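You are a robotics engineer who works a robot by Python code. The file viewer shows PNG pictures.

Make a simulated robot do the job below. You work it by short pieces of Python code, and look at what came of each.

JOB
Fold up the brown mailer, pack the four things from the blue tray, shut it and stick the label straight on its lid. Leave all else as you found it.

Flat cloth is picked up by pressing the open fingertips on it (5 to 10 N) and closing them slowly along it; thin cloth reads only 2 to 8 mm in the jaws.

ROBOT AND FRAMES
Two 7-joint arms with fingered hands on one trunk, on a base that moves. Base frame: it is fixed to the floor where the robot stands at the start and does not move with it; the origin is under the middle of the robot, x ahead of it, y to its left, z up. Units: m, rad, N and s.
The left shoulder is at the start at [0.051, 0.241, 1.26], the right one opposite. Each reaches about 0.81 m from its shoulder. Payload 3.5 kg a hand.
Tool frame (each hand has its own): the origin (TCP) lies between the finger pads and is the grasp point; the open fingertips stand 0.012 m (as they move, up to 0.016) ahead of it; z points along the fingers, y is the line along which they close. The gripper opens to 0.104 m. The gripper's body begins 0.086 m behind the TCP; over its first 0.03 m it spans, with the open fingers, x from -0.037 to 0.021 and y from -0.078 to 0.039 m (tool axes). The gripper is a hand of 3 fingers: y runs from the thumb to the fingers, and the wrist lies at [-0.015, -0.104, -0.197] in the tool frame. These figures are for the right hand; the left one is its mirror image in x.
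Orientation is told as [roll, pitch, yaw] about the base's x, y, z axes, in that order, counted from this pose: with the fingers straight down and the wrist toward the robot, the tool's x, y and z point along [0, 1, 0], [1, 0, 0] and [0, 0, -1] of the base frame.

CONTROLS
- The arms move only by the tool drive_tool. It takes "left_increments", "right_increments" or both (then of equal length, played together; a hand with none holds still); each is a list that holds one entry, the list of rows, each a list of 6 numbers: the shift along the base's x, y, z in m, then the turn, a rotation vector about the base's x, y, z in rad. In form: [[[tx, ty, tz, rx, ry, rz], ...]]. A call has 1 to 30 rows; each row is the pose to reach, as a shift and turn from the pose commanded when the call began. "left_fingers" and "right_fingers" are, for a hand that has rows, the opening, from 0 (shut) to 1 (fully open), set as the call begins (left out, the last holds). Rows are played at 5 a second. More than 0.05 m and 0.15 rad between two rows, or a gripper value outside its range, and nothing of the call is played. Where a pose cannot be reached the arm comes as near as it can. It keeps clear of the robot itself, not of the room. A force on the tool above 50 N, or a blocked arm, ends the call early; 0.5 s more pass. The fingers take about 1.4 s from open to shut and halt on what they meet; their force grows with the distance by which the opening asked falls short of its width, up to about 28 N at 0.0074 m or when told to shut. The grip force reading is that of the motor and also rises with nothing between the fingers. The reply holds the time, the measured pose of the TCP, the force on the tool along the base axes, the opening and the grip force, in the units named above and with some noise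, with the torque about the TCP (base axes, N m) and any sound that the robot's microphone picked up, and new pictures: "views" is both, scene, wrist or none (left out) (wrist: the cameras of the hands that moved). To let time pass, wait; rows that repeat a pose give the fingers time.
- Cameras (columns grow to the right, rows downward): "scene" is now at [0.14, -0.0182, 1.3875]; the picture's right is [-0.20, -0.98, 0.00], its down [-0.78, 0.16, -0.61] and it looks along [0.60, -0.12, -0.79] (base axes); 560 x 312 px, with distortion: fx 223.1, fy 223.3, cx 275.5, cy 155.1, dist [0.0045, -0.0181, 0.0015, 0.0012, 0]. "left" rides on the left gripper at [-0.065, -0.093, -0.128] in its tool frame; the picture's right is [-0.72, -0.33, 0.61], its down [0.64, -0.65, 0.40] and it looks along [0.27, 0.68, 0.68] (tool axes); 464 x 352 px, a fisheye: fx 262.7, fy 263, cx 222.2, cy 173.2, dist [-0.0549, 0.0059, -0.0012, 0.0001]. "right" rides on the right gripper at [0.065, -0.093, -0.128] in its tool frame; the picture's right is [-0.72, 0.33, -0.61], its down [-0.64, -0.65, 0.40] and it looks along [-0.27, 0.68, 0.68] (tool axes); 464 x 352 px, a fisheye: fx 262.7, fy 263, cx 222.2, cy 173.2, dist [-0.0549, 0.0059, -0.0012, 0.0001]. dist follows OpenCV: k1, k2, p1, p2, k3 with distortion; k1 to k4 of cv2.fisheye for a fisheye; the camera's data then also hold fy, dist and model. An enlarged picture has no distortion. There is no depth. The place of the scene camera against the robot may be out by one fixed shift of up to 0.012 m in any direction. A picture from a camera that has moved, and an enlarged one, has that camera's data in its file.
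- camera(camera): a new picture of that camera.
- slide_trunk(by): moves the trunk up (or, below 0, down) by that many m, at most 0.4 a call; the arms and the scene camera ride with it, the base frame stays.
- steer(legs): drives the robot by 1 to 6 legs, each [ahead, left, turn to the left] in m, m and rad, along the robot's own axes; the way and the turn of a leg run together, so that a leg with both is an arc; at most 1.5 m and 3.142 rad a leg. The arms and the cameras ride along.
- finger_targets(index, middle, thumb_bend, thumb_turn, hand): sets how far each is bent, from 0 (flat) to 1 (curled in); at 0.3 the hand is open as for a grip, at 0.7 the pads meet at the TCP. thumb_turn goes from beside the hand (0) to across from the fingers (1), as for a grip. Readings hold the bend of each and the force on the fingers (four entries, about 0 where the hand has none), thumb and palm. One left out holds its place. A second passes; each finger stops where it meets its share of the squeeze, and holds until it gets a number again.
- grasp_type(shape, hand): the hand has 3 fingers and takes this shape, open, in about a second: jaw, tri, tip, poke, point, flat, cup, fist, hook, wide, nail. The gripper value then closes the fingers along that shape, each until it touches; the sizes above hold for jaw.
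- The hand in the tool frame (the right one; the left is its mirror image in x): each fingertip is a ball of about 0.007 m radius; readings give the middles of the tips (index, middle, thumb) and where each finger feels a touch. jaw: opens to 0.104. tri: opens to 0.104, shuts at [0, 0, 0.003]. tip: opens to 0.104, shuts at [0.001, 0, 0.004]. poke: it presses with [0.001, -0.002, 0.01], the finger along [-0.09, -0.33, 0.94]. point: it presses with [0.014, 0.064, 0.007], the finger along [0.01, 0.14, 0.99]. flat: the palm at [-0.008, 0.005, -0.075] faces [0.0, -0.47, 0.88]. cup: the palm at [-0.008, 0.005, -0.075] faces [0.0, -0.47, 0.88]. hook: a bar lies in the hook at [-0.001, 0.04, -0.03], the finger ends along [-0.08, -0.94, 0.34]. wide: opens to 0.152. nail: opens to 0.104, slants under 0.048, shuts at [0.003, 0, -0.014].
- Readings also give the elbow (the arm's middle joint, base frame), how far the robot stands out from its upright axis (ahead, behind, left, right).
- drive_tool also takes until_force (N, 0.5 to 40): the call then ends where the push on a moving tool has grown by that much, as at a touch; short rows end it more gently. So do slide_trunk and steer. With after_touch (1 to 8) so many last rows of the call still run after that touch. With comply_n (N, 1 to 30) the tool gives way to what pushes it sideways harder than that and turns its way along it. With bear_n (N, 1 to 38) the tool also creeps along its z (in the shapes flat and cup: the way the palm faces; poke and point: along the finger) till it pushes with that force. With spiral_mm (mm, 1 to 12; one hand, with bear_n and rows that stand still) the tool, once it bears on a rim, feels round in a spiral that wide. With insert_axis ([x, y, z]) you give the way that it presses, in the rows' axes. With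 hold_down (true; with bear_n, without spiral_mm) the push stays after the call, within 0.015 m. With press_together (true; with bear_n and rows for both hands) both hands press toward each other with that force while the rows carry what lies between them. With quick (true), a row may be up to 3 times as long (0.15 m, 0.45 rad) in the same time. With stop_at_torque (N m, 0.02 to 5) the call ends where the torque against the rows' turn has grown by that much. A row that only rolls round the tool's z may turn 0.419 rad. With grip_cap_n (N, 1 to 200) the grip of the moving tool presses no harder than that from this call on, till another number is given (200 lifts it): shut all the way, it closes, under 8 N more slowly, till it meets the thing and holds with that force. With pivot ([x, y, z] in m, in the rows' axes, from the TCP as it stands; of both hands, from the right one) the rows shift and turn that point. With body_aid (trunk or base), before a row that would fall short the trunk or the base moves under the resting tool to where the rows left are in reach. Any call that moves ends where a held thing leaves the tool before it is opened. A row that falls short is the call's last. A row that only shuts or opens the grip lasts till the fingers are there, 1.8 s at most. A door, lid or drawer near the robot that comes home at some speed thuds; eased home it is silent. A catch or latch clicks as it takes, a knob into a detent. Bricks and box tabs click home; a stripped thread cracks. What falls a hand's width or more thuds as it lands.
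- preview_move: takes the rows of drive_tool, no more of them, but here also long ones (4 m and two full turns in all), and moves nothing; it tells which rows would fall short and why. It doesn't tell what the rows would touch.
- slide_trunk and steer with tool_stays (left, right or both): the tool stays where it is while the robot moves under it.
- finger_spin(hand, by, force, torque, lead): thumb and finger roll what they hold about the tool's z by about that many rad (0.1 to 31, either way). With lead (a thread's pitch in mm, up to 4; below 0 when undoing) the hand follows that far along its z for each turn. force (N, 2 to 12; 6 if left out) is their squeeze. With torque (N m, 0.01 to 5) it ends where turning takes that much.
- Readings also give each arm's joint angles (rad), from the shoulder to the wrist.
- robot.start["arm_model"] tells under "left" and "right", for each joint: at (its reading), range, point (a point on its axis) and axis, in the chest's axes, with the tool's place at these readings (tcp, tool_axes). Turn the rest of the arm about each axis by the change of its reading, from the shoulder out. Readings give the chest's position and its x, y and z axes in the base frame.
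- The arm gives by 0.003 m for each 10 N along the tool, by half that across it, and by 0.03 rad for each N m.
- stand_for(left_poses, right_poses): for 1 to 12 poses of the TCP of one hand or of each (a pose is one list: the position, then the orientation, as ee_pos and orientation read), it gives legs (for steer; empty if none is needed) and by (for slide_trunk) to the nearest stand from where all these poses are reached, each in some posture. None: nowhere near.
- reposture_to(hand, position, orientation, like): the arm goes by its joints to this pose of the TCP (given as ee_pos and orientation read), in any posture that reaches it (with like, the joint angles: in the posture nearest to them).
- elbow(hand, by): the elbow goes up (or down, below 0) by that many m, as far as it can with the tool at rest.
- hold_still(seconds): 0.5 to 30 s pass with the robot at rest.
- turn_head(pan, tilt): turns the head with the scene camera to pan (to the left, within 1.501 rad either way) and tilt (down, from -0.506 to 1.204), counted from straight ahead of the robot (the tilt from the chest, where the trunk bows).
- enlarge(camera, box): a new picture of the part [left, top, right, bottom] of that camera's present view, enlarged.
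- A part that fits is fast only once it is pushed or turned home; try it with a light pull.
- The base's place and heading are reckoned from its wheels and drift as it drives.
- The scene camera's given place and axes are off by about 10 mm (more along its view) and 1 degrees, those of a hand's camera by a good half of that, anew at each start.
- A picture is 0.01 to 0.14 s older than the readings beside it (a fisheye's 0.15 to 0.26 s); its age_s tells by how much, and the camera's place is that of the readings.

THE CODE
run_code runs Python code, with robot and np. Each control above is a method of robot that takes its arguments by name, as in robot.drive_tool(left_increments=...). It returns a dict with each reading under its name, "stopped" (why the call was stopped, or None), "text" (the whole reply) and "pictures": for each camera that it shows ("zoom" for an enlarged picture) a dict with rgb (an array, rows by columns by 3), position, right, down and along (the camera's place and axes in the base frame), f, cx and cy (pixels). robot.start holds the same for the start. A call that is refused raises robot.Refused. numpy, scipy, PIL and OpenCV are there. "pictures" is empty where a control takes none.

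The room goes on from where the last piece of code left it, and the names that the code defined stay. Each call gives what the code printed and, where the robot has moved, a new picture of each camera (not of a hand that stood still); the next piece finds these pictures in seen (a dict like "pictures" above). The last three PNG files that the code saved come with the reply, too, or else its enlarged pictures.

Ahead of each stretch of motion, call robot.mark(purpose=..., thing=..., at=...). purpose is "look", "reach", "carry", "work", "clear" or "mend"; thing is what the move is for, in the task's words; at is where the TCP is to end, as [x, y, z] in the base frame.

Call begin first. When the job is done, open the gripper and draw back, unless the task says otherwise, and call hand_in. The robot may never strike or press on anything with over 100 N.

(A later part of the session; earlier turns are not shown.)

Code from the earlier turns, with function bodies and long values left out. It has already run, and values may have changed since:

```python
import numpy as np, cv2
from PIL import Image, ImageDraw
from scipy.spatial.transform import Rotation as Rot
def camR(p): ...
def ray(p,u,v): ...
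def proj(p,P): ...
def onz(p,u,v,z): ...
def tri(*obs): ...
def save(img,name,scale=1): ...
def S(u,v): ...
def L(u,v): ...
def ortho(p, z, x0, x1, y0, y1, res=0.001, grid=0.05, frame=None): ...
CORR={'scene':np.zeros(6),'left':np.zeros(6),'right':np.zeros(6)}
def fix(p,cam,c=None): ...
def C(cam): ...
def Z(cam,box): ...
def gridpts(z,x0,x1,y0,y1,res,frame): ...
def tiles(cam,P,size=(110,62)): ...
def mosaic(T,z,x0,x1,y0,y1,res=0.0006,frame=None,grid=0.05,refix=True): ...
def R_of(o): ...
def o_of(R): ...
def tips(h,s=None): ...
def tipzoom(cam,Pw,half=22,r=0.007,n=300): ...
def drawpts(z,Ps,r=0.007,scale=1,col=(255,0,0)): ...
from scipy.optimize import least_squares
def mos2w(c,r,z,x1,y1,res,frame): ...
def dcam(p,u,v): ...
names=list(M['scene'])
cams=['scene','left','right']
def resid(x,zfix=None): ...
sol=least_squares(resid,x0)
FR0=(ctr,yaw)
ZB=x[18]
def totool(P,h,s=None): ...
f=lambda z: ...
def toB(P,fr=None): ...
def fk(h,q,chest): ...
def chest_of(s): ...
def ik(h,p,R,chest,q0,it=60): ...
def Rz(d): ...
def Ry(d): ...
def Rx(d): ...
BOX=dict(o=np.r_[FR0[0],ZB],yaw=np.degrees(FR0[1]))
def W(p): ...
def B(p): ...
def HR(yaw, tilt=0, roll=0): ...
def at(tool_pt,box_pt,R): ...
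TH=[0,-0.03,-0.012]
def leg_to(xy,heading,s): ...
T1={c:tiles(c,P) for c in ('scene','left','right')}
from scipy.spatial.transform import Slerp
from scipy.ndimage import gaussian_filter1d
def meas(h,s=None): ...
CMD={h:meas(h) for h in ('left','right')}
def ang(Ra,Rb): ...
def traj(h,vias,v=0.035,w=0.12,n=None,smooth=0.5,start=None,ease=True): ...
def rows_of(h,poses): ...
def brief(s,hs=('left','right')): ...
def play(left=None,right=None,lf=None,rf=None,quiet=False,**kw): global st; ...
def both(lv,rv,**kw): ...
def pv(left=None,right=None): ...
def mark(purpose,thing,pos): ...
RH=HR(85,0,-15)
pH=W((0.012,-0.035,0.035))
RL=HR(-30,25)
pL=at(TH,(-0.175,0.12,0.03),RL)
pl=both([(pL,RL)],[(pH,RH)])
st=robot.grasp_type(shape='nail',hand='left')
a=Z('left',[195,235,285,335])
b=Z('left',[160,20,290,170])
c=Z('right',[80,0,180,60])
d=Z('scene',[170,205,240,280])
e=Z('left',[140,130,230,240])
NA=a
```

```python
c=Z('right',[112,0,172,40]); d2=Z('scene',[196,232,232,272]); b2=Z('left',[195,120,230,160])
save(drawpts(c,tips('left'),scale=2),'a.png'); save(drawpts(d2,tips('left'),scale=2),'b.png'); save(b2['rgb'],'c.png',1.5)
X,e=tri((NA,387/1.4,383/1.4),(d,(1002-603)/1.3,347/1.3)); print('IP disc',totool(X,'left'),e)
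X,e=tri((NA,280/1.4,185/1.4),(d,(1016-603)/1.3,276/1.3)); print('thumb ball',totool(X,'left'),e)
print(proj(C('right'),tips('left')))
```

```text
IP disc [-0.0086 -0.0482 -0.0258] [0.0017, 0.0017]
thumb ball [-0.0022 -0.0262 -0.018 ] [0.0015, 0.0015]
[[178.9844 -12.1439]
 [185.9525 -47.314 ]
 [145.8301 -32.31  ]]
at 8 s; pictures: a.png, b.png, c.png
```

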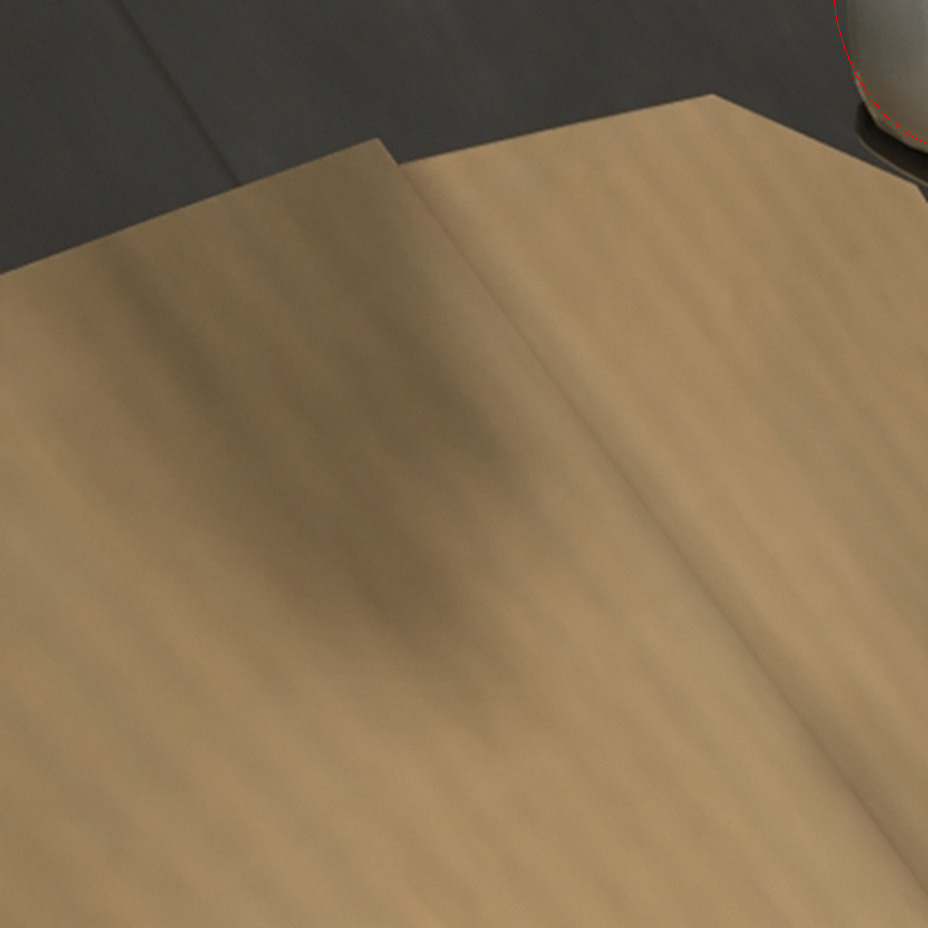

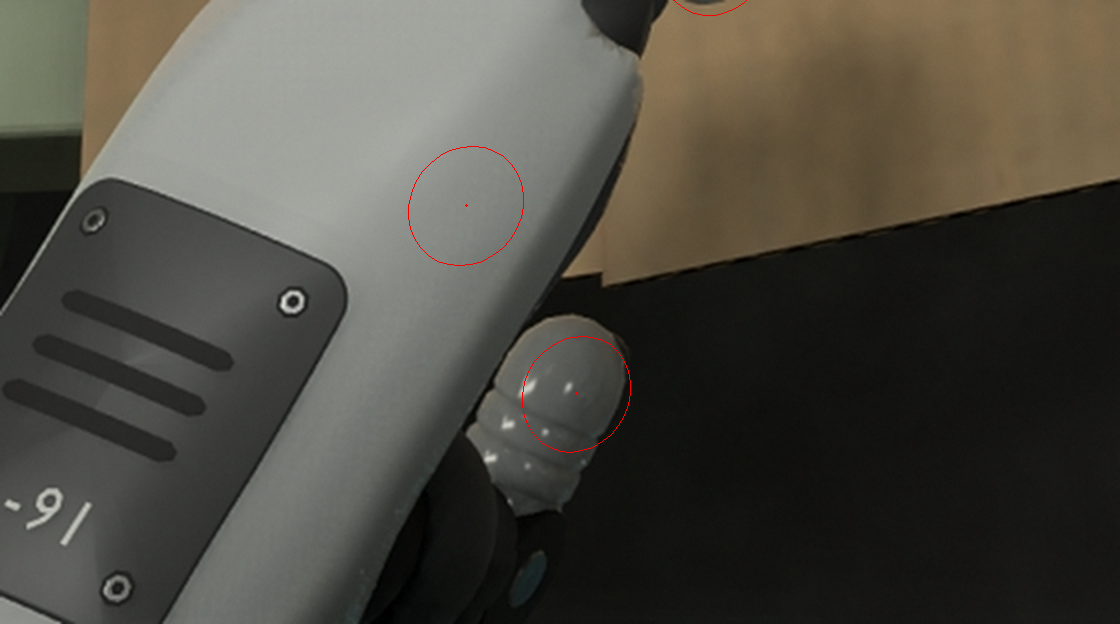

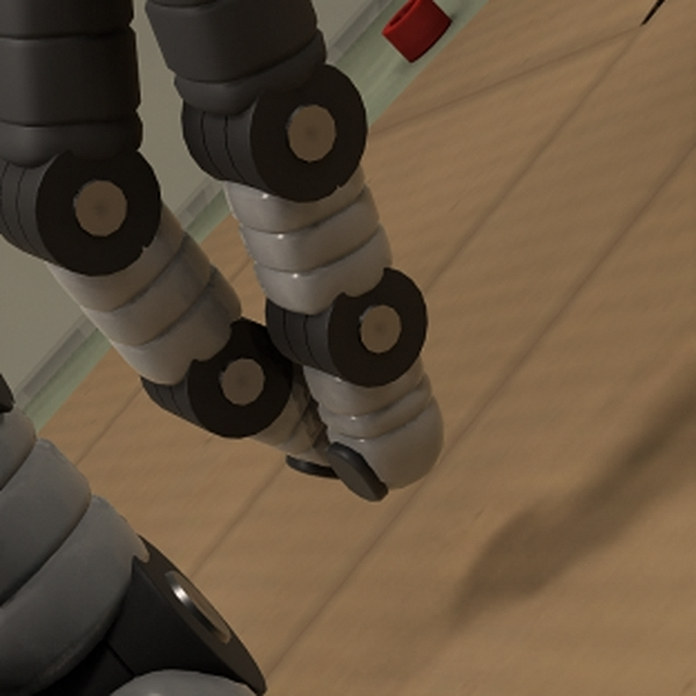

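```python
RH=HR(85,1.2,-15)
mark('work','brown mailer: hold the floor panel down',W((0.012,-0.035,0.011)))
play(right=traj('right',[(W((0.011,-0.035,0.014)),RH)],v=0.012))
play(right=[CMD['right']]*4,bear_n=11,hold_down=True)
```

```text
t 8.6 stopped: None
  left tcpB [-0.1482  0.1042  0.0329] err [-0.0007  0.0002  0.0008] 0.003 F [-0.3 -0.3  0.7] w 0.042 g 0.1 ff [0.0, 0.1, 0.1, 0.0, 0.0, 0.1]
     tipsB [[-0.1317, 0.0933, 0.0574], [-0.1628, 0.1229, 0.0738], [-0.1775, 0.1183, 0.0344]]
  right tcpB [ 0.0119 -0.0362  0.013 ] err [ 0.0009 -0.0012 -0.001 ] 0.007 F [0.7 0.2 0.2] w 0.1036 g 0.0 ff [0.1, 0.0, 0.0, 0.0, 0.3, 0.0]
     tipsB [[0.012, 0.0221, 0.0095], [0.0287, 0.0214, 0.0128], [0.0067, -0.0947, 0.0102]]
   | right joints allow a turn about the tool's z of: [1.047, -3.142]
t 9.7 stopped: None
  left tcpB [-0.1488  0.1042  0.0329] err [-0.0012  0.0002  0.0008] 0.002 F [ 0.3 -0.9 -1. ] w 0.042 g 0.1 ff [0.1, 0.0, 0.0, 0.1, 0.0, 0.0]
     tipsB [[-0.1324, 0.0932, 0.0575], [-0.1636, 0.1228, 0.0737], [-0.1781, 0.1182, 0.0343]]
  right tcpB [ 0.0116 -0.0348  0.012 ] err [ 0.0002  0.0006 -0.0016] 0.007 F [-2.8 -1.7 11.5] w 0.1038 g 0.0 ff [4.3, 0.5, 0.1, 0.0, 6.0, 0.0]
     tipsB [[0.0121, 0.0252, 0.0081], [0.0284, 0.0227, 0.012], [0.0071, -0.0961, 0.0099]]
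   | left_mean force: [0.15, 0.05, 0.25]
   | right_mean force: [-1.86, -1.58, 7.66]
   | right_touch: [[0.0084, 0.0587, 0.008], [-0.0064, 0.0617, 0.0121], [0.0028, -0.0626, 0.0074]]
   | right joints allow a turn about the tool's z of: [1.047, -2.967]
at 10 s; pictures: scene, right
```

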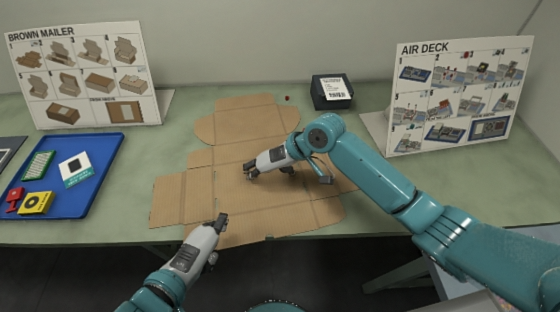

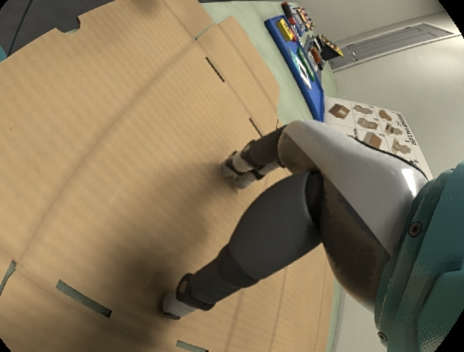

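```python
def touchW(h,s=None):
    s=s or st; t=s.get(h+'_touch')
    return [None if (x is None or len(x)!=3) else np.array(s[h+'_ee_pos'])+R_of(s[h+'_orientation'])@np.array(x) for x in t] if t is not None else None
print(st.keys()); print(touchW('right'))
M1={'scene':dict(LB=(326.5,636.5),LF=(326.5,777.5),RB=(718,638),RF=(718,778),lL=(333,191),lR=(710,193),wLf=(224,241),wLn=(224,336),wRf=(819,241),wRn=(819,338),eLF=(195,935),eRF=(848,937),no=(523,948),iLF=(56,830),iRF=(987,831)),
'left':dict(LB=(326.5,637),LF=(326.5,778),RB=(718.5,638.5),lL=(333,190),lR=(710,192),wLf=(223,239),wLn=(223,335),wRf=(821,241),wRn=(820,339),eLF=(194,937),no=(523,949.5),iLF=(54,831),iRB=(988,587)),
'right':dict(LB=(326,638),RB=(718,639.5),RF=(718,779.5),lL=(333,192),lR=(711,194),wLf=(223,240),wLn=(223,336),wRf=(820,245),wRn=(820,341),eRF=(848,937),iRF=(987,831),iRB=(987,588))}
OBS1=[]
for cam in M1:
    p=T1[cam][0]
    for k,(c,r) in M1[cam].items():
        w=mos2w(c,r,ZB,0.42,0.32,0.0006,FR0); d=camR(p)@(w-p['position']); OBS1.append((cam,p,d/np.linalg.norm(d),k))
def resid2(x):
    r=list(resid(x[:-3],0.802)); cs={c:x[6*i:6*i+6] for i,c in enumerate(cams)}; XY=x[19:-3].reshape(-1,2)
    XY=(XY-FR0[0])@Rz(np.degrees(x[-1]))[:2,:2].T+FR0[0]+x[-3:-1]
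    F={c:fix(T1[c][0],c,cs[c]) for c in cams}
    for cam,p,d,k in OBS1:
        q=F[cam]; v=camR(q)@(np.r_[XY[names.index(k)],x[18]]-q['position']); r+=list((v/np.linalg.norm(v)-d)/0.002)
    return np.array(r)
sol2=least_squares(resid2,np.r_[sol.x,0,0,0]); x=sol2.x
for i,c in enumerate(cams): print(c,x[6*i:6*i+6],CORR[c]); CORR[c]=x[6*i:6*i+6].copy()
XY=(x[19:-3].reshape(-1,2)-FR0[0])@Rz(np.degrees(x[-1]))[:2,:2].T+FR0[0]+x[-3:-1]; PT=dict(zip(names,XY))
ctr=(PT['LB']+PT['LF']+PT['RB']+PT['RF'])/4; dv=PT['LB']+PT['LF']-PT['RB']-PT['RF']+PT['wLf']+PT['wLn']-PT['wRf']-PT['wRn']; yaw=np.arctan2(dv[1],dv[0])-np.pi/2
print(sol2.cost,x[18],ctr,np.degrees(yaw),BOX)
BOX=dict(o=np.r_[ctr,0.802],yaw=float(np.degrees(yaw))); ZB=0.802
for k in names: print(k,B(np.r_[PT[k],ZB])[:2])
```

```text
dict_keys(['stopped', 'text', 't', 'left_ee_pos', 'left_orientation', 'left_contact_force', 'left_mean force', 'left_wrist_torque', 'left_gripper_width', 'left_grip_force', 'left_shape', 'left_bend', 'left_finger forces', 'left_fingertips', 'left_joint angles', 'left_elbow', 'right_ee_pos', 'right_orientation', 'right_contact_force', 'right_mean force', 'right_still pressing with', 'right_wrist_torque', 'right_gripper_width', 'right_grip_force', 'right_shape', 'right_bend', 'right_finger forces', 'right_fingertips', 'right_touch', 'right_joint angles', 'right_elbow', "right joints allow a turn about the tool's z of", 'trunk travel left (down, up)', 'robot x, y, heading', 'stands out', 'chest position', 'chest axes', 'head pan, tilt', 'pictures'])
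[array([ 0.6907, -0.0311,  0.8028]), array([ 0.7042, -0.0231,  0.8029]), array([ 0.7364, -0.1437,  0.8025])]
scene [ 0.0108  0.0071  0.0044 -0.0081 -0.0045  0.0008] [ 0.013   0.0054  0.0046 -0.0112 -0.0083  0.    ]
left [-0.0048 -0.0057  0.0143  0.0018  0.0022  0.0063] [-0.0049 -0.0065  0.0147 -0.0027  0.0014  0.0074]
right [ 0.0034 -0.0054 -0.0067 -0.0019  0.0094  0.0121] [ 0.0042 -0.0045 -0.0044 -0.      0.005   0.0117]
21.385592535315084 0.8019685023319333 [ 0.6902 -0.0584] 24.44677095465549 {'o': array([ 0.6911, -0.0577,  0.7996]), 'yaw': np.float64(24.573959036186007)}
LB [0.0419 0.1169]
LF [-0.042   0.1168]
RB [ 0.0419 -0.1168]
RF [-0.0418 -0.1169]
iLF [-0.0737  0.278 ]
eLF [-0.1361  0.1945]
wLf [0.2787 0.1782]
wLn [0.2219 0.1783]
wRf [ 0.2789 -0.1777]
wRn [ 0.2215 -0.1774]
lL [0.3083 0.113 ]
lR [ 0.3087 -0.1118]
no [-0.1436 -0.0004]
eRF [-0.1369 -0.1948]
iRF [-0.073  -0.2775]
iRB [ 0.073  -0.2781]
at 10 s; pictures: none, as the robot has not moved
```

```python
TH=np.array([-0.0026,-0.0287,-0.015])
def front_pose(th,v=0.10):
    r=np.interp(th,[0,45,130],[0.067,0.062,0.060]); t=np.radians(th)
    u=-0.079-r*np.cos(t)-0.009*np.sin(t); z=-0.001+r*np.sin(t)-0.009*np.cos(t)
    R=HR(-30,np.interp(th,[0,120],[35,8])); return at(TH,(u,v,z),R),R
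R35=HR(-30,35)
vias=[(at(TH,(-0.176,0.116,-0.012),R35),R35),(at(TH,(-0.160,0.108,-0.018),R35),R35),(at(TH,(-0.147,0.101,-0.017),R35),R35)]+[front_pose(t) for t in range(0,61,10)]
pl=traj('left',vias,v=0.014,smooth=0.3); pv(left=pl)
mark('work','brown mailer front wall',front_pose(115)[0])
play(left=pl); print(st.get('right_still pressing with'))
```

```text
PREVIEW 11 rows: every row is in reach
left fingertips at the last pose, as now bent (base frame): [[0.594, -0.019, 0.87], [0.555, -0.005, 0.889], [0.541, -0.015, 0.85]]
t 12.4 stopped: None
  left tcpB [-0.0903  0.0872  0.043 ] err [-0.0018  0.0011 -0.0015] 0.004 F [-3.4  3.5 -3.9] w 0.0425 g 0.1 ff [0.0, 0.0, 0.1, 0.0, 5.0, 0.1]
     tipsB [[-0.0726, 0.0755, 0.0664], [-0.1029, 0.1045, 0.0852], [-0.118, 0.1021, 0.0461]]
  right tcpB [ 0.0148 -0.0355  0.0112] err [ 0.0011 -0.0012  0.005 ] 0.011 F [ 1.3 -2.5 12.3] w 0.0914 g 0.0 ff [4.9, 0.0, 0.0, 0.1, 6.5, 0.0]
     tipsB [[0.0162, 0.0237, 0.0089], [0.0315, 0.022, 0.0114], [0.0106, -0.0946, 0.0104]]
   | left_touch: [-, -, [0.0009, -0.023, -0.0183]]
   | right_touch: [[0.008, 0.063, 0.0069], -, [0.0029, -0.0654, 0.0079]]
   | left joints allow a turn about the tool's z of: [5.411, -0.524]
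11
at 12 s; pictures: scene, right, left
```

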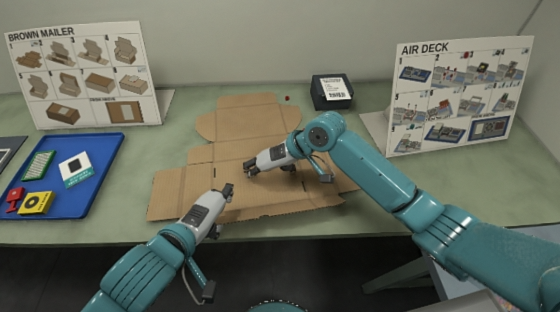

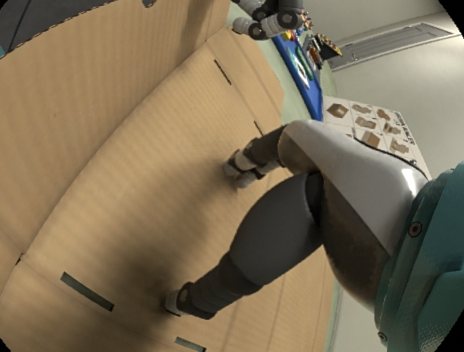

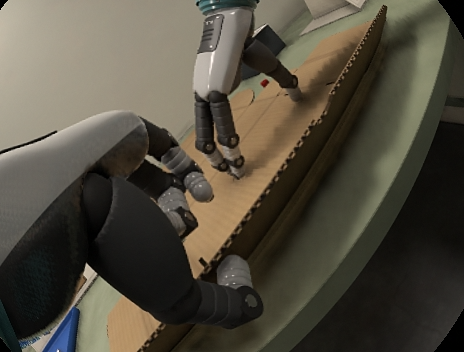

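```python
def hinge(p,axis,deg):
    R=Rot.from_rotvec(np.radians(deg)*np.array(axis,float)).as_matrix(); T=np.eye(4); T[:3,:3]=R; T[:3,3]=np.array(p)-R@np.array(p); return T
ZH=-0.0013
def panels(a):
    g=lambda k:a.get(k,0.0); out={}
    T0_=np.eye(4); T0_[:3,:3]=Rot.from_euler('xyz',[g('rx'),g('ry'),g('rz')],degrees=True).as_matrix(); T0_[:3,3]=[g('du'),g('dv'),g('dz')]
    def add(n,T,pts): out[n]=(T,np.array([[p[0],p[1],0] for p in pts],float))
    add('base',T0_,[(-.079,-.124),(-.079,.124),(.079,.124),(.079,-.124)])
    Tf=T0_@hinge((-.079,0,ZH),(0,1,0),g('F')); add('F',Tf,[(-.079,-.1205),(-.079,.1205),(-.154,.1205),(-.154,.01),(-.1436,0),(-.154,-.01),(-.154,-.1205)])
    Tb=T0_@hinge((.079,0,ZH),(0,-1,0),g('B')); add('B',Tb,[(.079,-.1205),(.079,.1205),(.155,.1205),(.155,-.1205)])
    Tl=Tb@hinge((.155,0,ZH),(0,-1,0),g('L')); add('L',Tl,[(.155,-.1125),(.155,.1125),(.3085,.1125),(.3085,-.1125)])
    Tt=Tl@hinge((.3085,0,ZH),(0,-1,0),g('T')); add('T',Tt,[(.3085,-.107),(.3085,.107),(.36,.107),(.373,.102),(.378,.089),(.378,-.089),(.373,-.102),(.36,-.107)])
    for s,n in ((1,'l'),(-1,'r')):
        ax=(s,0,0); m=lambda pts:[(u,s*v) for u,v in pts]
        add('eF'+n,Tf@hinge((0,s*.1205,ZH),ax,g('eF'+n)),m([(-.082,.1205),(-.082,.191),(-.085,.1947),(-.1365,.1947),(-.149,.170),(-.152,.1205)]))
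        add('eB'+n,Tb@hinge((0,s*.1205,ZH),ax,g('eB'+n)),m([(.082,.1205),(.082,.191),(.085,.1947),(.1365,.1947),(.149,.170),(.152,.1205)]))
        To=T0_@hinge((0,s*.124,ZH),ax,g('O'+n)); add('O'+n,To,m([(-.080,.124),(.080,.124),(.080,.1985),(-.080,.1985)]))
        Ts=To@hinge((0,s*.1985,ZH),ax,g('S'+n)); add('S'+n,Ts,m([(-.0765,.1985),(.0765,.1985),(.0765,.2055),(-.0765,.2055)]))
        add('I'+n,Ts@hinge((0,s*.2055,ZH),ax,g('I'+n)),m([(-.0765,.2055),(.0765,.2055),(.073,.278),(.056,.278),(.054,.281),(.030,.281),(.028,.278),(-.028,.278),(-.030,.281),(-.054,.281),(-.056,.278),(-.073,.278)]))
        add('W'+n,Tl@hinge((0,s*.1125,ZH),ax,g('W'+n)),m([(.157,.1125),(.1595,.126),(.170,.142),(.192,.160),(.2217,.178),(.2788,.178),(.302,.1125)]))
        add('slotB'+n,T0_,m([(.026,.1146),(.058,.1146),(.058,.119),(.026,.119)])); add('slotF'+n,T0_,m([(-.026,.1146),(-.058,.1146),(-.058,.119),(-.026,.119)]))
    return out
def ppt(a,n,uv,w=0.0):
    T=panels(a)[n][0]; return T[:3,:3]@np.array([uv[0],uv[1],w])+T[:3,3]
def overlay(z,a,scale=2,only=None,showtips=True):
    im=Image.fromarray(drawpts(z,np.vstack([tips('left'),tips('right')]),scale=scale)) if showtips else Image.fromarray(z['rgb']).resize((int(z['rgb'].shape[1]*scale),int(z['rgb'].shape[0]*scale)),Image.LANCZOS)
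    d=ImageDraw.Draw(im,'RGBA')
    for n,(T,pts) in panels(a).items():
        if only and n not in only: continue
        Pw=W(pts@T[:3,:3].T+T[:3,3])
        for i in range(len(Pw)):
            seg=np.linspace(Pw[i],Pw[(i+1)%len(Pw)],12); ok=((seg-z['position'])@z['along'])>0.01
            if ok.sum()>1: d.line([tuple(x) for x in (proj(z,seg[ok])+.5)*scale-.5],fill=(0,255,255,150))
    return np.array(im)
def fitbox(a,free,obs,verbose=True):
    # obs: (picture, px, py, panel, (u,v)[,w]) in the picture's own pixels
    def rs(x):
        b=dict(a); b.update(zip(free,x)); r=[]
        for o in obs:
            O,d=ray(o[0],o[1],o[2]); v=W(ppt(b,o[3],o[4],o[5] if len(o)>5 else 0))-O; r+=list((v-d*(v@d))*1000)
        r+=[0.01*(x[i]-a.get(k,0))*(100 if k[0]=='d' else 1) for i,k in enumerate(free)]
        return r
    s=least_squares(rs,[a.get(k,0.0) for k in free]); b=dict(a); b.update({k:round(float(v),4) for k,v in zip(free,s.x)})
    if verbose: print({k:b[k] for k in free},'res mm',np.linalg.norm(s.fun[:3*len(obs)].reshape(-1,3),axis=1).round(1))
    return b
A=dict(F=60)
sa=Z('scene',[135,85,375,235]); la=Z('left',[190,0,410,330]); ra=Z('right',[0,0,300,300])
save(overlay(sa,A),'a.png'); save(overlay(la,A),'b.png'); save(overlay(ra,A),'c.png')
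```

```text
at 15 s; pictures: a.png, b.png, c.png
```

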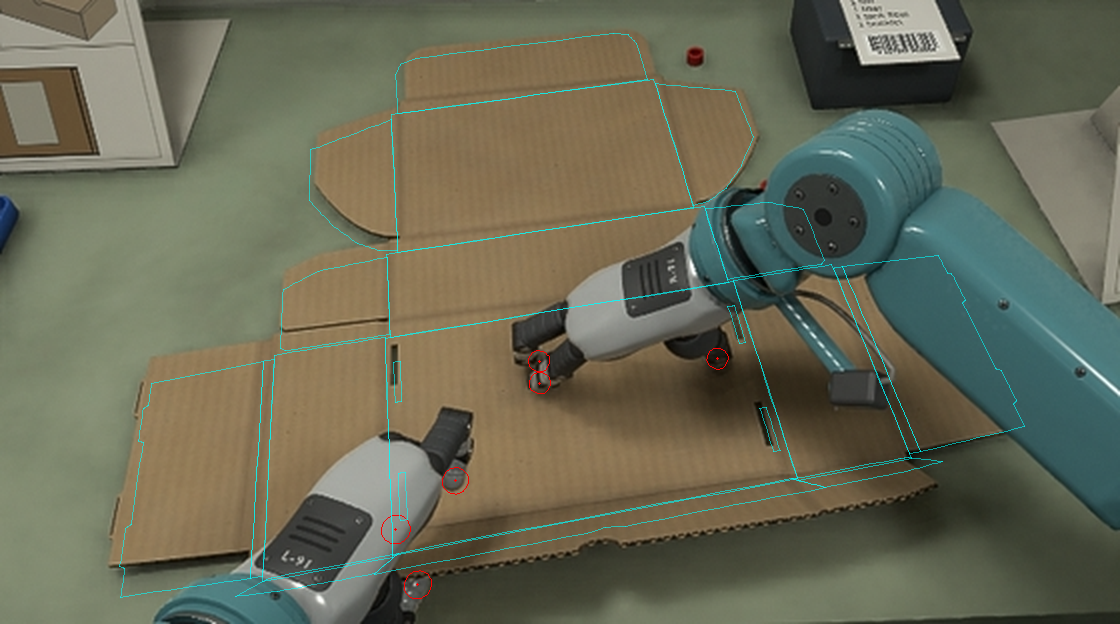

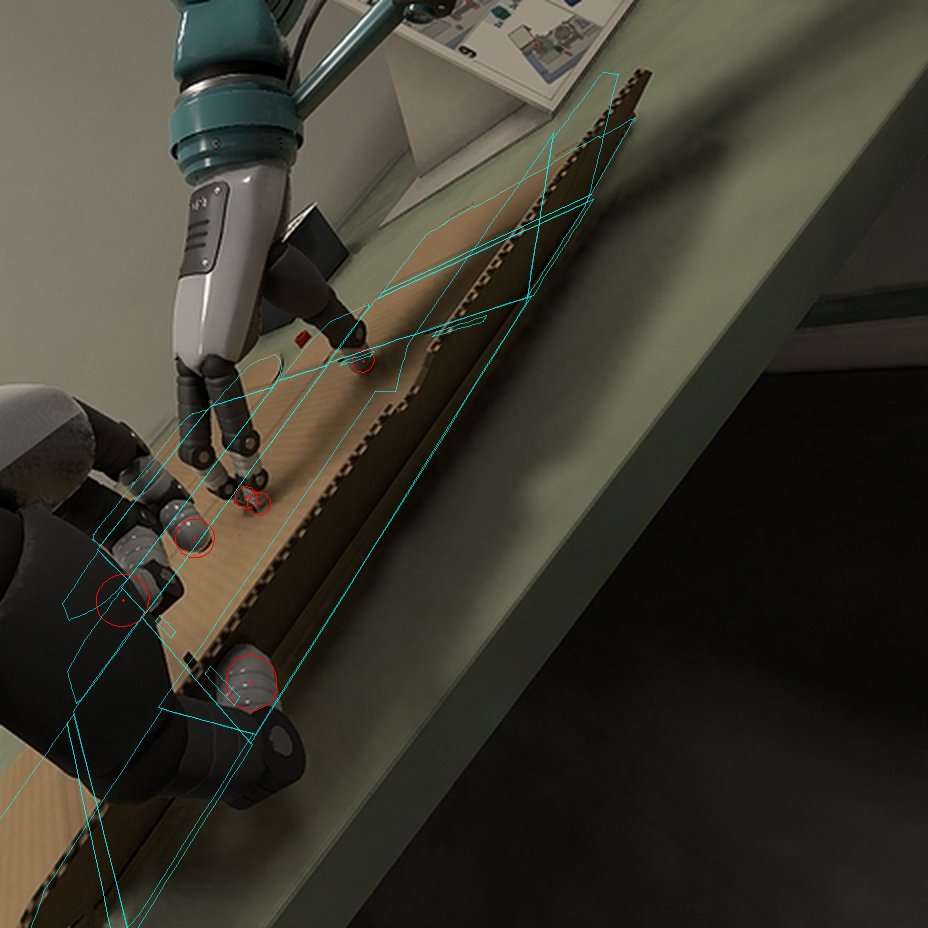

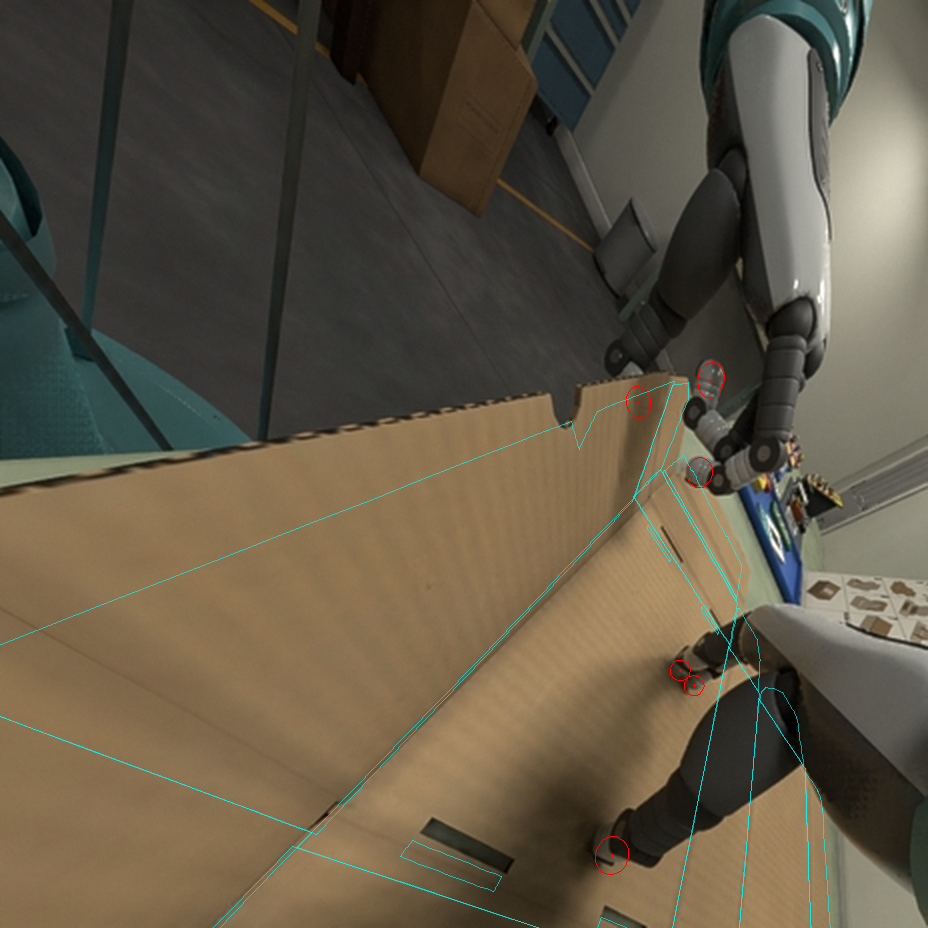

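```python
def O(z,x,y,pn,uv,s=2,w=0): return (z,(x+.5)/s-.5,(y+.5)/s-.5,pn,uv,w)
obs=[O(sa,394,365,'base',(.042,.1168)),O(sa,765,424,'base',(-.042,-.1168)),O(sa,599,540,'F',(-.1436,0)),O(sa,397,101,'L',(.3085,.1125)),O(sa,661,80,'L',(.3085,-.1125)),
O(sa,110,565,'Il',(-.073,.278)),O(sa,151,357,'Il',(.073,.278)),O(sa,315,181,'Wl',(.2217,.178)),O(ra,467,845,'base',(-.042,-.1168)),O(ra,567,428,'F',(-.1436,0)),O(ra,672,545,'base',(-.042,.1168)),O(sa,282,330,'eBl',(.0835,.193))]
A=fitbox(A,['du','dv','dz','rx','ry','rz','F','B','Ol'],obs)
save(overlay(sa,A),'a.png'); save(overlay(la,A),'b.png')
```

```text
{'du': 0.0049, 'dv': 0.0021, 'dz': 0.0038, 'rx': 1.8652, 'ry': 1.2238, 'rz': -1.8636, 'F': 46.8201, 'B': 1.2143, 'Ol': -0.7924} res mm [0.2 2.6 0.7 1.8 1.8 2.  1.7 1.8 3.5 1.3 2.4 1. ]
at 15 s; pictures: a.png, b.png
```

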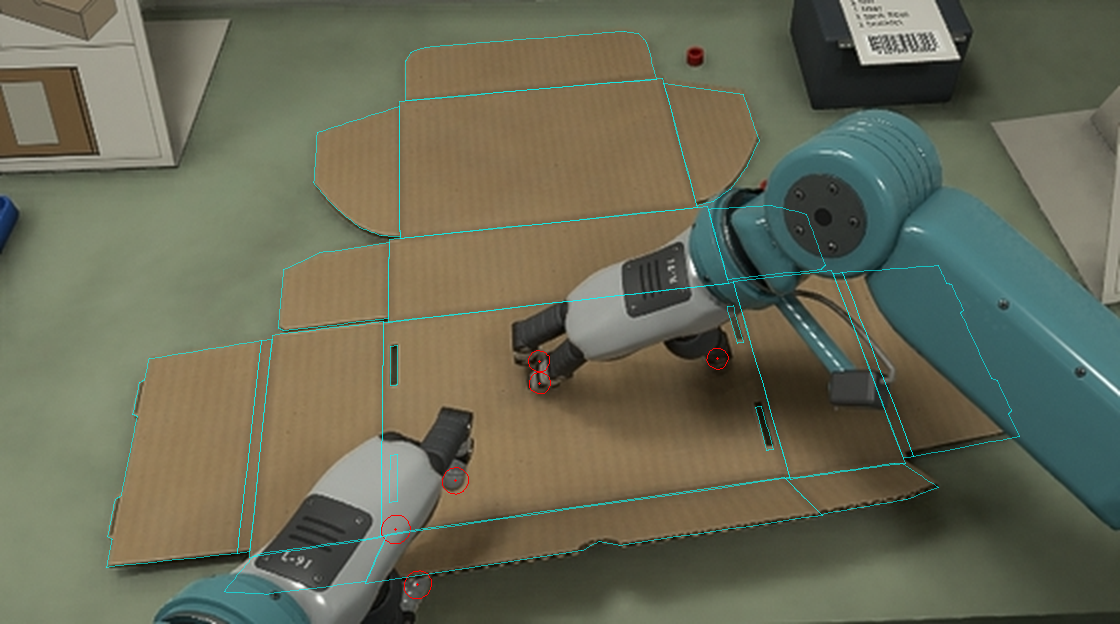

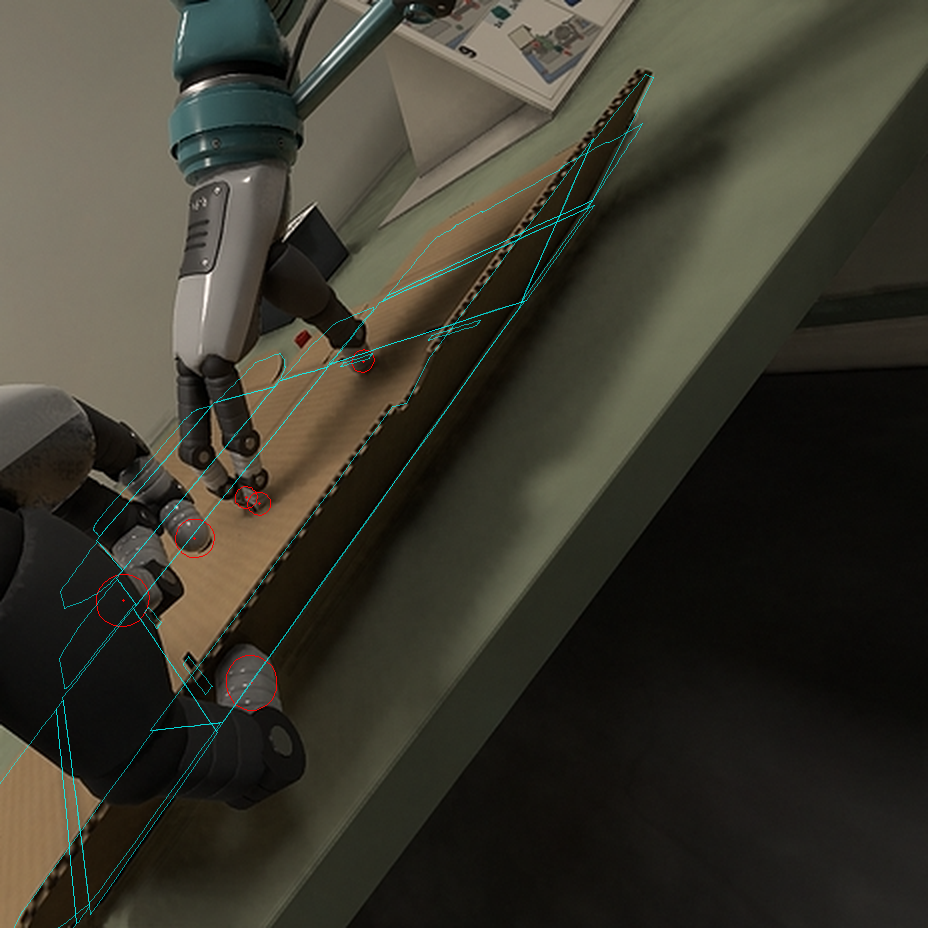

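```python
play(right=[CMD['right']]*4,bear_n=22,hold_down=True)
A.update(rx=0,ry=0,dz=0,B=0,Ol=0)
def front_pose(th,v=0.098,r=0.064):
    R=HR(-30,np.interp(th,[0,120],[35,8])); return at(TH,ppt({**A,'F':th},'F',(-0.079-r,v),-0.0102),R),R
print(B(tips('left')[2]),[ppt({**A,'F':t},'F',(-0.143,0.098),-0.0102) for t in (50,55,60)])
play(left=traj('left',[front_pose(t) for t in range(65,96,10)],v=0.012,smooth=0.3))
sa=Z('scene',[135,85,375,235]); la=Z('left',[190,0,410,330]); ra=Z('right',[0,0,300,300])
A['F']=93
save(overlay(sa,A),'a.png'); save(overlay(la,A),'b.png'); save(overlay(ra,A),'c.png')
```

```text
t 17.9 stopped: None
  left tcpB [-0.0906  0.0865  0.0434] err [-0.0022  0.0003 -0.0011] 0.008 F [-1.4  1.1 -3.2] w 0.0425 g 0.0 ff [0.0, 0.1, 0.0, 0.1, 3.8, 0.0]
     tipsB [[-0.073, 0.0749, 0.0669], [-0.1034, 0.104, 0.0854], [-0.1193, 0.0995, 0.0462]]
  right tcpB [ 0.0169 -0.0341  0.0103] err [0.0033 0.0003 0.0041] 0.017 F [-1.9 -0.9 22. ] w 0.0933 g 0.0 ff [5.5, 0.0, 0.0, 0.0, 16.5, 0.0]
     tipsB [[0.0164, 0.0229, 0.0067], [0.0334, 0.0235, 0.0099], [0.0114, -0.0928, 0.0083]]
   | left_mean force: [-2.13, 0.34, -4.29]
   | left_touch: [-, -, [-0.0013, -0.023, -0.0166]]
   | right_mean force: [-0.21, -1.2, 19.06]
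   | right_touch: [[0.0078, 0.0565, 0.0084], -, [0.0047, -0.0658, 0.0073]]
   | right joints allow a turn about the tool's z of: [1.047, -2.967]
[-0.1193  0.0995  0.0462] [array([-0.1188,  0.1042,  0.042 ]), array([-0.1148,  0.104 ,  0.046 ]), array([-0.1106,  0.1039,  0.0497])]
t 19.6 stopped: None
  left tcpB [-0.0473  0.0891  0.0569] err [-0.0017 -0.0001  0.0015] 0.008 F [-3.6  0.4 -1.4] w 0.0426 g 0.0 ff [0.0, 0.0, 0.1, 0.0, 3.7, 0.0]
     tipsB [[-0.0271, 0.0759, 0.0772], [-0.055, 0.1034, 0.1013], [-0.077, 0.1018, 0.0646]]
  right tcpB [ 0.0176 -0.0339  0.0101] err [-0.0005  0.0002  0.0062] 0.005 F [-0.5  1.  21.5] w 0.0938 g 0.0 ff [1.0, 4.0, 0.0, 0.0, 16.8, 0.0]
     tipsB [[0.0175, 0.0276, 0.0073], [0.0343, 0.0237, 0.0096], [0.012, -0.0913, 0.0086]]
   | left_touch: [-, -, [-0.0006, -0.0239, -0.0089]]
   | right_touch: [[0.007, 0.0605, 0.0071], [-0.0067, 0.0615, 0.0123], [0.0025, -0.0648, 0.0075]]
   | left joints allow a turn about the tool's z of: [5.061, -0.698]
at 20 s; pictures: scene, left, a.png, b.png, c.png
```

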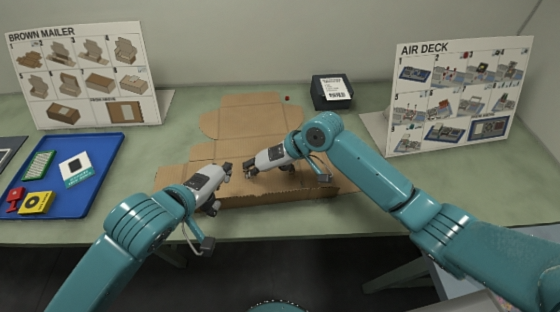

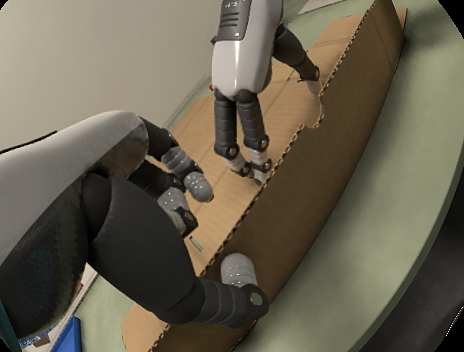

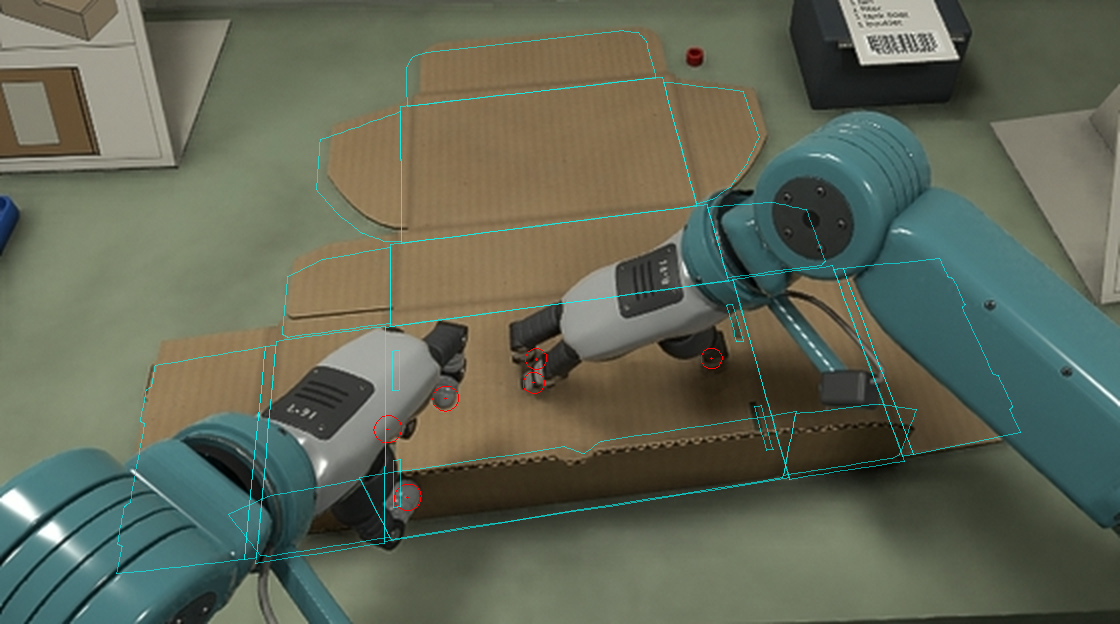

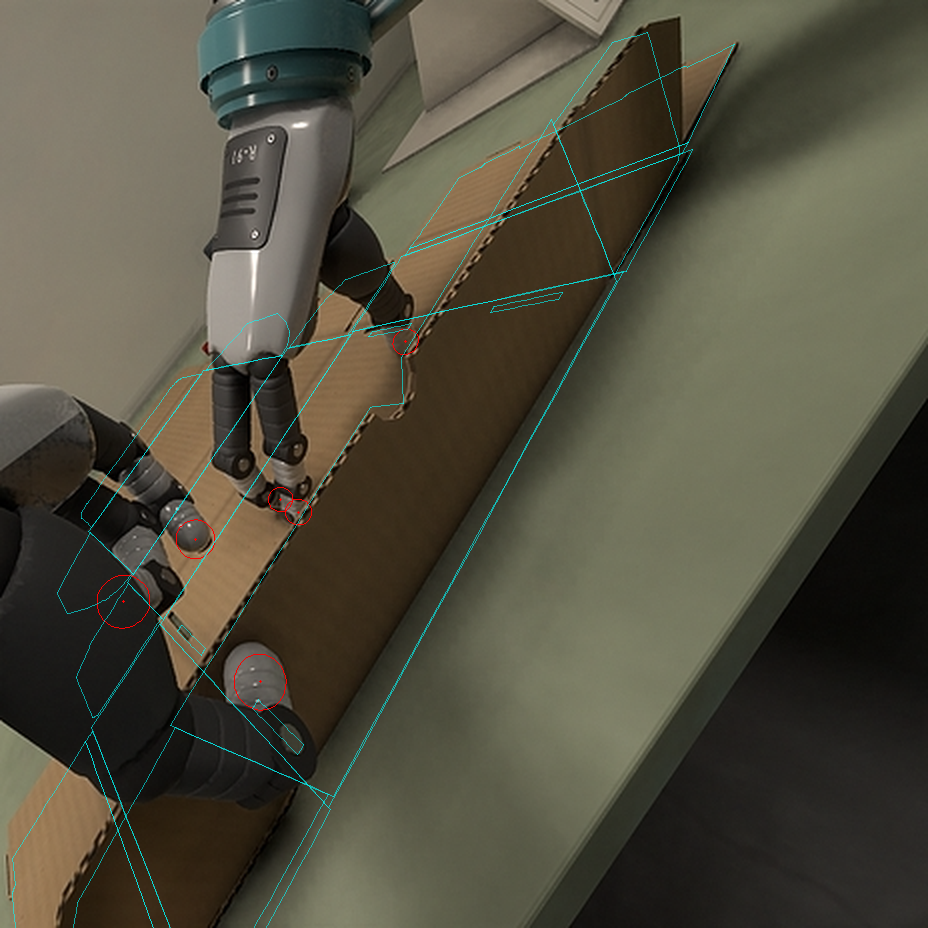

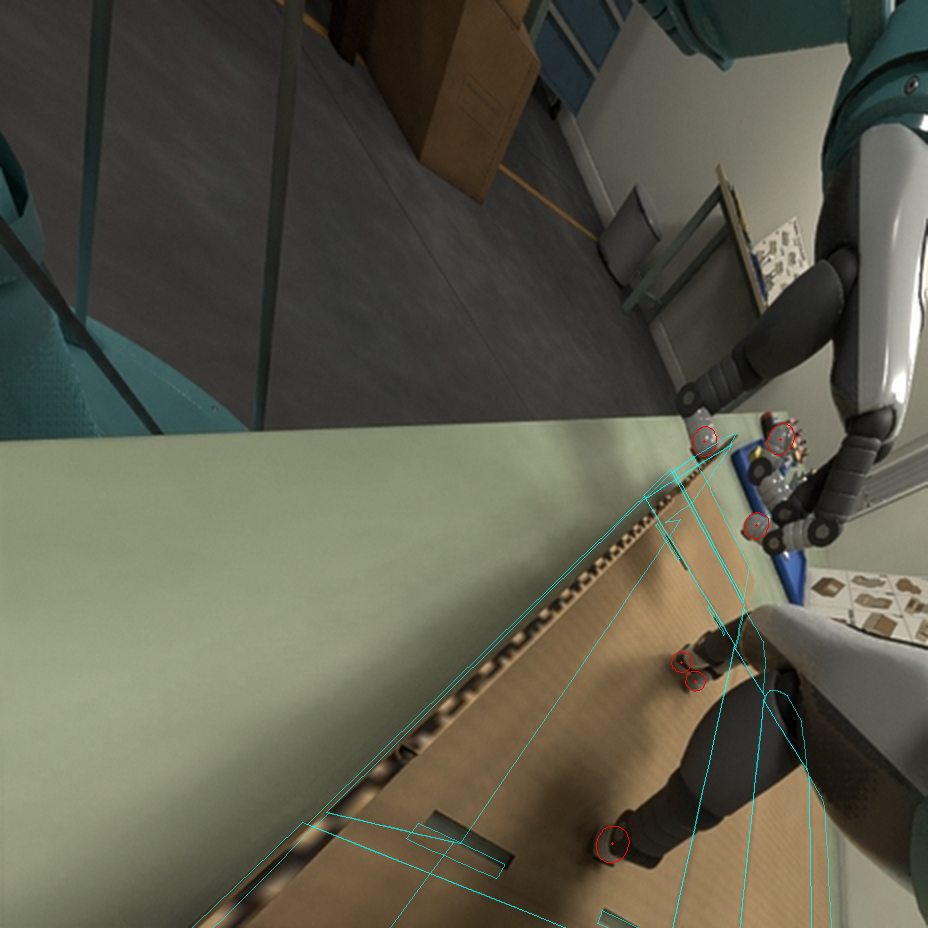

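```python
obs=[O(sa,571,463,'F',(-.1436,0)),O(sa,419,95,'L',(.3085,.1125)),O(sa,672,78,'L',(.3085,-.1125)),O(sa,161,341,'Il',(.073,.278)),O(sa,328,171,'Wl',(.2217,.178)),O(ra,470,840,'base',(-.042,-.1168)),O(sa,290,318,'eBl',(.0835,.193)),O(la,738,43,'Ir',(-.073,-.278)),O(la,411,402,'F',(-.1436,0)),O(sa,766,130,'Wr',(.2217,-.178))]
A=fitbox(A,['du','dv','dz','rx','ry','rz','F'],obs)
save(overlay(sa,A),'a.png'); print(A)
```

```text
{'du': 0.0127, 'dv': 0.0034, 'dz': 0.0025, 'rx': 0.0395, 'ry': 0.4828, 'rz': -4.3051, 'F': 79.9865} res mm [2.6 4.  4.1 0.6 2.7 3.4 2.  1.6 2.8 4.6]
{'F': 79.9865, 'du': 0.0127, 'dv': 0.0034, 'dz': 0.0025, 'rx': 0.0395, 'ry': 0.4828, 'rz': -4.3051, 'B': 0, 'Ol': 0}
at 20 s; pictures: a.png
```

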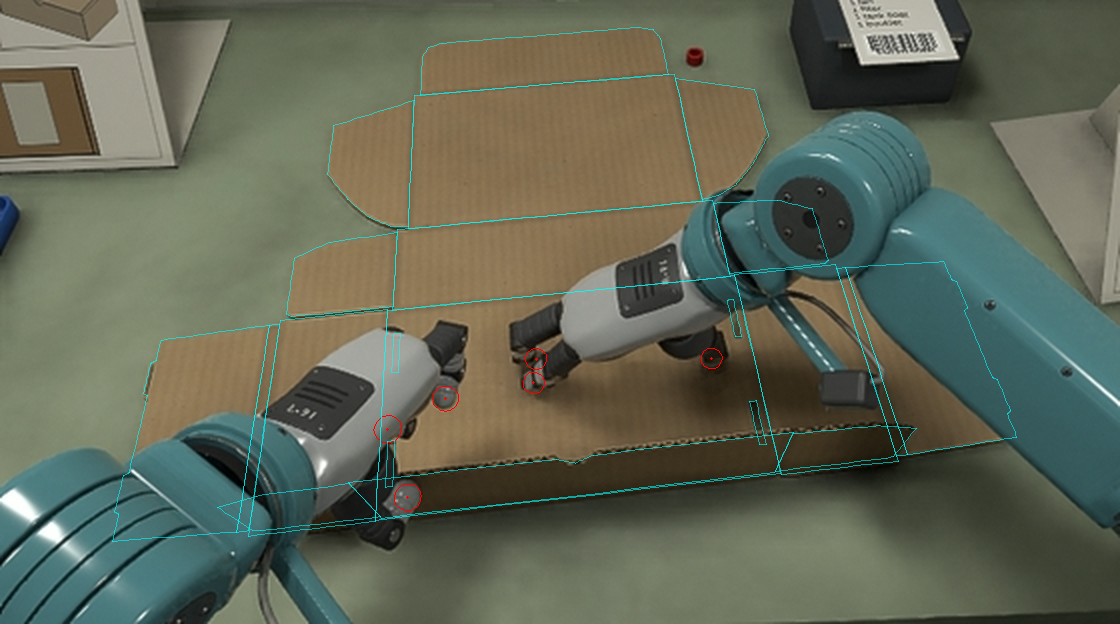

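```python
play(right=[CMD['right']]*4,bear_n=30,hold_down=True,quiet=True); print(st['right_finger forces'],st['right_contact_force'])
A.update(rx=0,ry=0,dz=0,rz=-4.0)
def front_pose(th,v=0.096,r=0.065):
    R=HR(np.interp(th,[80,112],[-30,-22]),np.interp(th,[80,112],[13.6,10])); return at(TH,ppt({**A,'F':th},'F',(-0.079-r,v),-0.0102),R),R
print(B(tips('left')[2]),[ppt({**A,'F':t},'F',(-0.144,0.096),-0.0102) for t in (80,85,115)])
play(left=traj('left',[front_pose(t) for t in (92,100,108,116)],v=0.009,smooth=0.3))
sa=Z('scene',[135,85,375,235]); ra=Z('right',[0,0,300,300])
A['F']=112
save(overlay(sa,A),'a.png'); save(overlay(ra,A),'c.png')
```

```text
[3.2, 4.9, 0.0, 0.0, 22.9, 0.0] [-4.1, -0.5, 30.8]
[-0.0771  0.1024  0.065 ] [array([-0.0794,  0.1061,  0.0612]), array([-0.0739,  0.1057,  0.0627]), array([-0.0401,  0.1033,  0.0614])]
t 25.0 stopped: None
  left tcpB [-0.0103  0.0936  0.0539] err [-0.0009 -0.0005  0.0027] 0.009 F [-3.3 -0.9  1. ] w 0.0428 g 0.2 ff [0.0, 0.0, 0.1, 0.0, 3.5, 0.0]
     tipsB [[0.0128, 0.0831, 0.0727], [-0.0171, 0.106, 0.099], [-0.04, 0.1023, 0.0633]]
  right tcpB [ 0.0181 -0.0331  0.0089] err [-0.0015 -0.      0.0092] 0.007 F [-3.1  1.  31. ] w 0.0937 g 0.1 ff [1.9, 6.4, 0.1, 0.1, 22.1, 0.1]
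     tipsB [[0.0182, 0.0274, 0.0062], [0.0348, 0.0245, 0.0085], [0.0135, -0.0921, 0.008]]
   | left_touch: [-, -, [-0.0002, -0.0224, -0.0069]]
   | right_touch: [[0.007, 0.0599, 0.0068], [-0.0065, 0.0621, 0.0119], [0.0031, -0.0645, 0.0073]]
   | left joints allow a turn about the tool's z of: [4.014, -0.698]
at 25 s; pictures: scene, left, a.png, c.png
```

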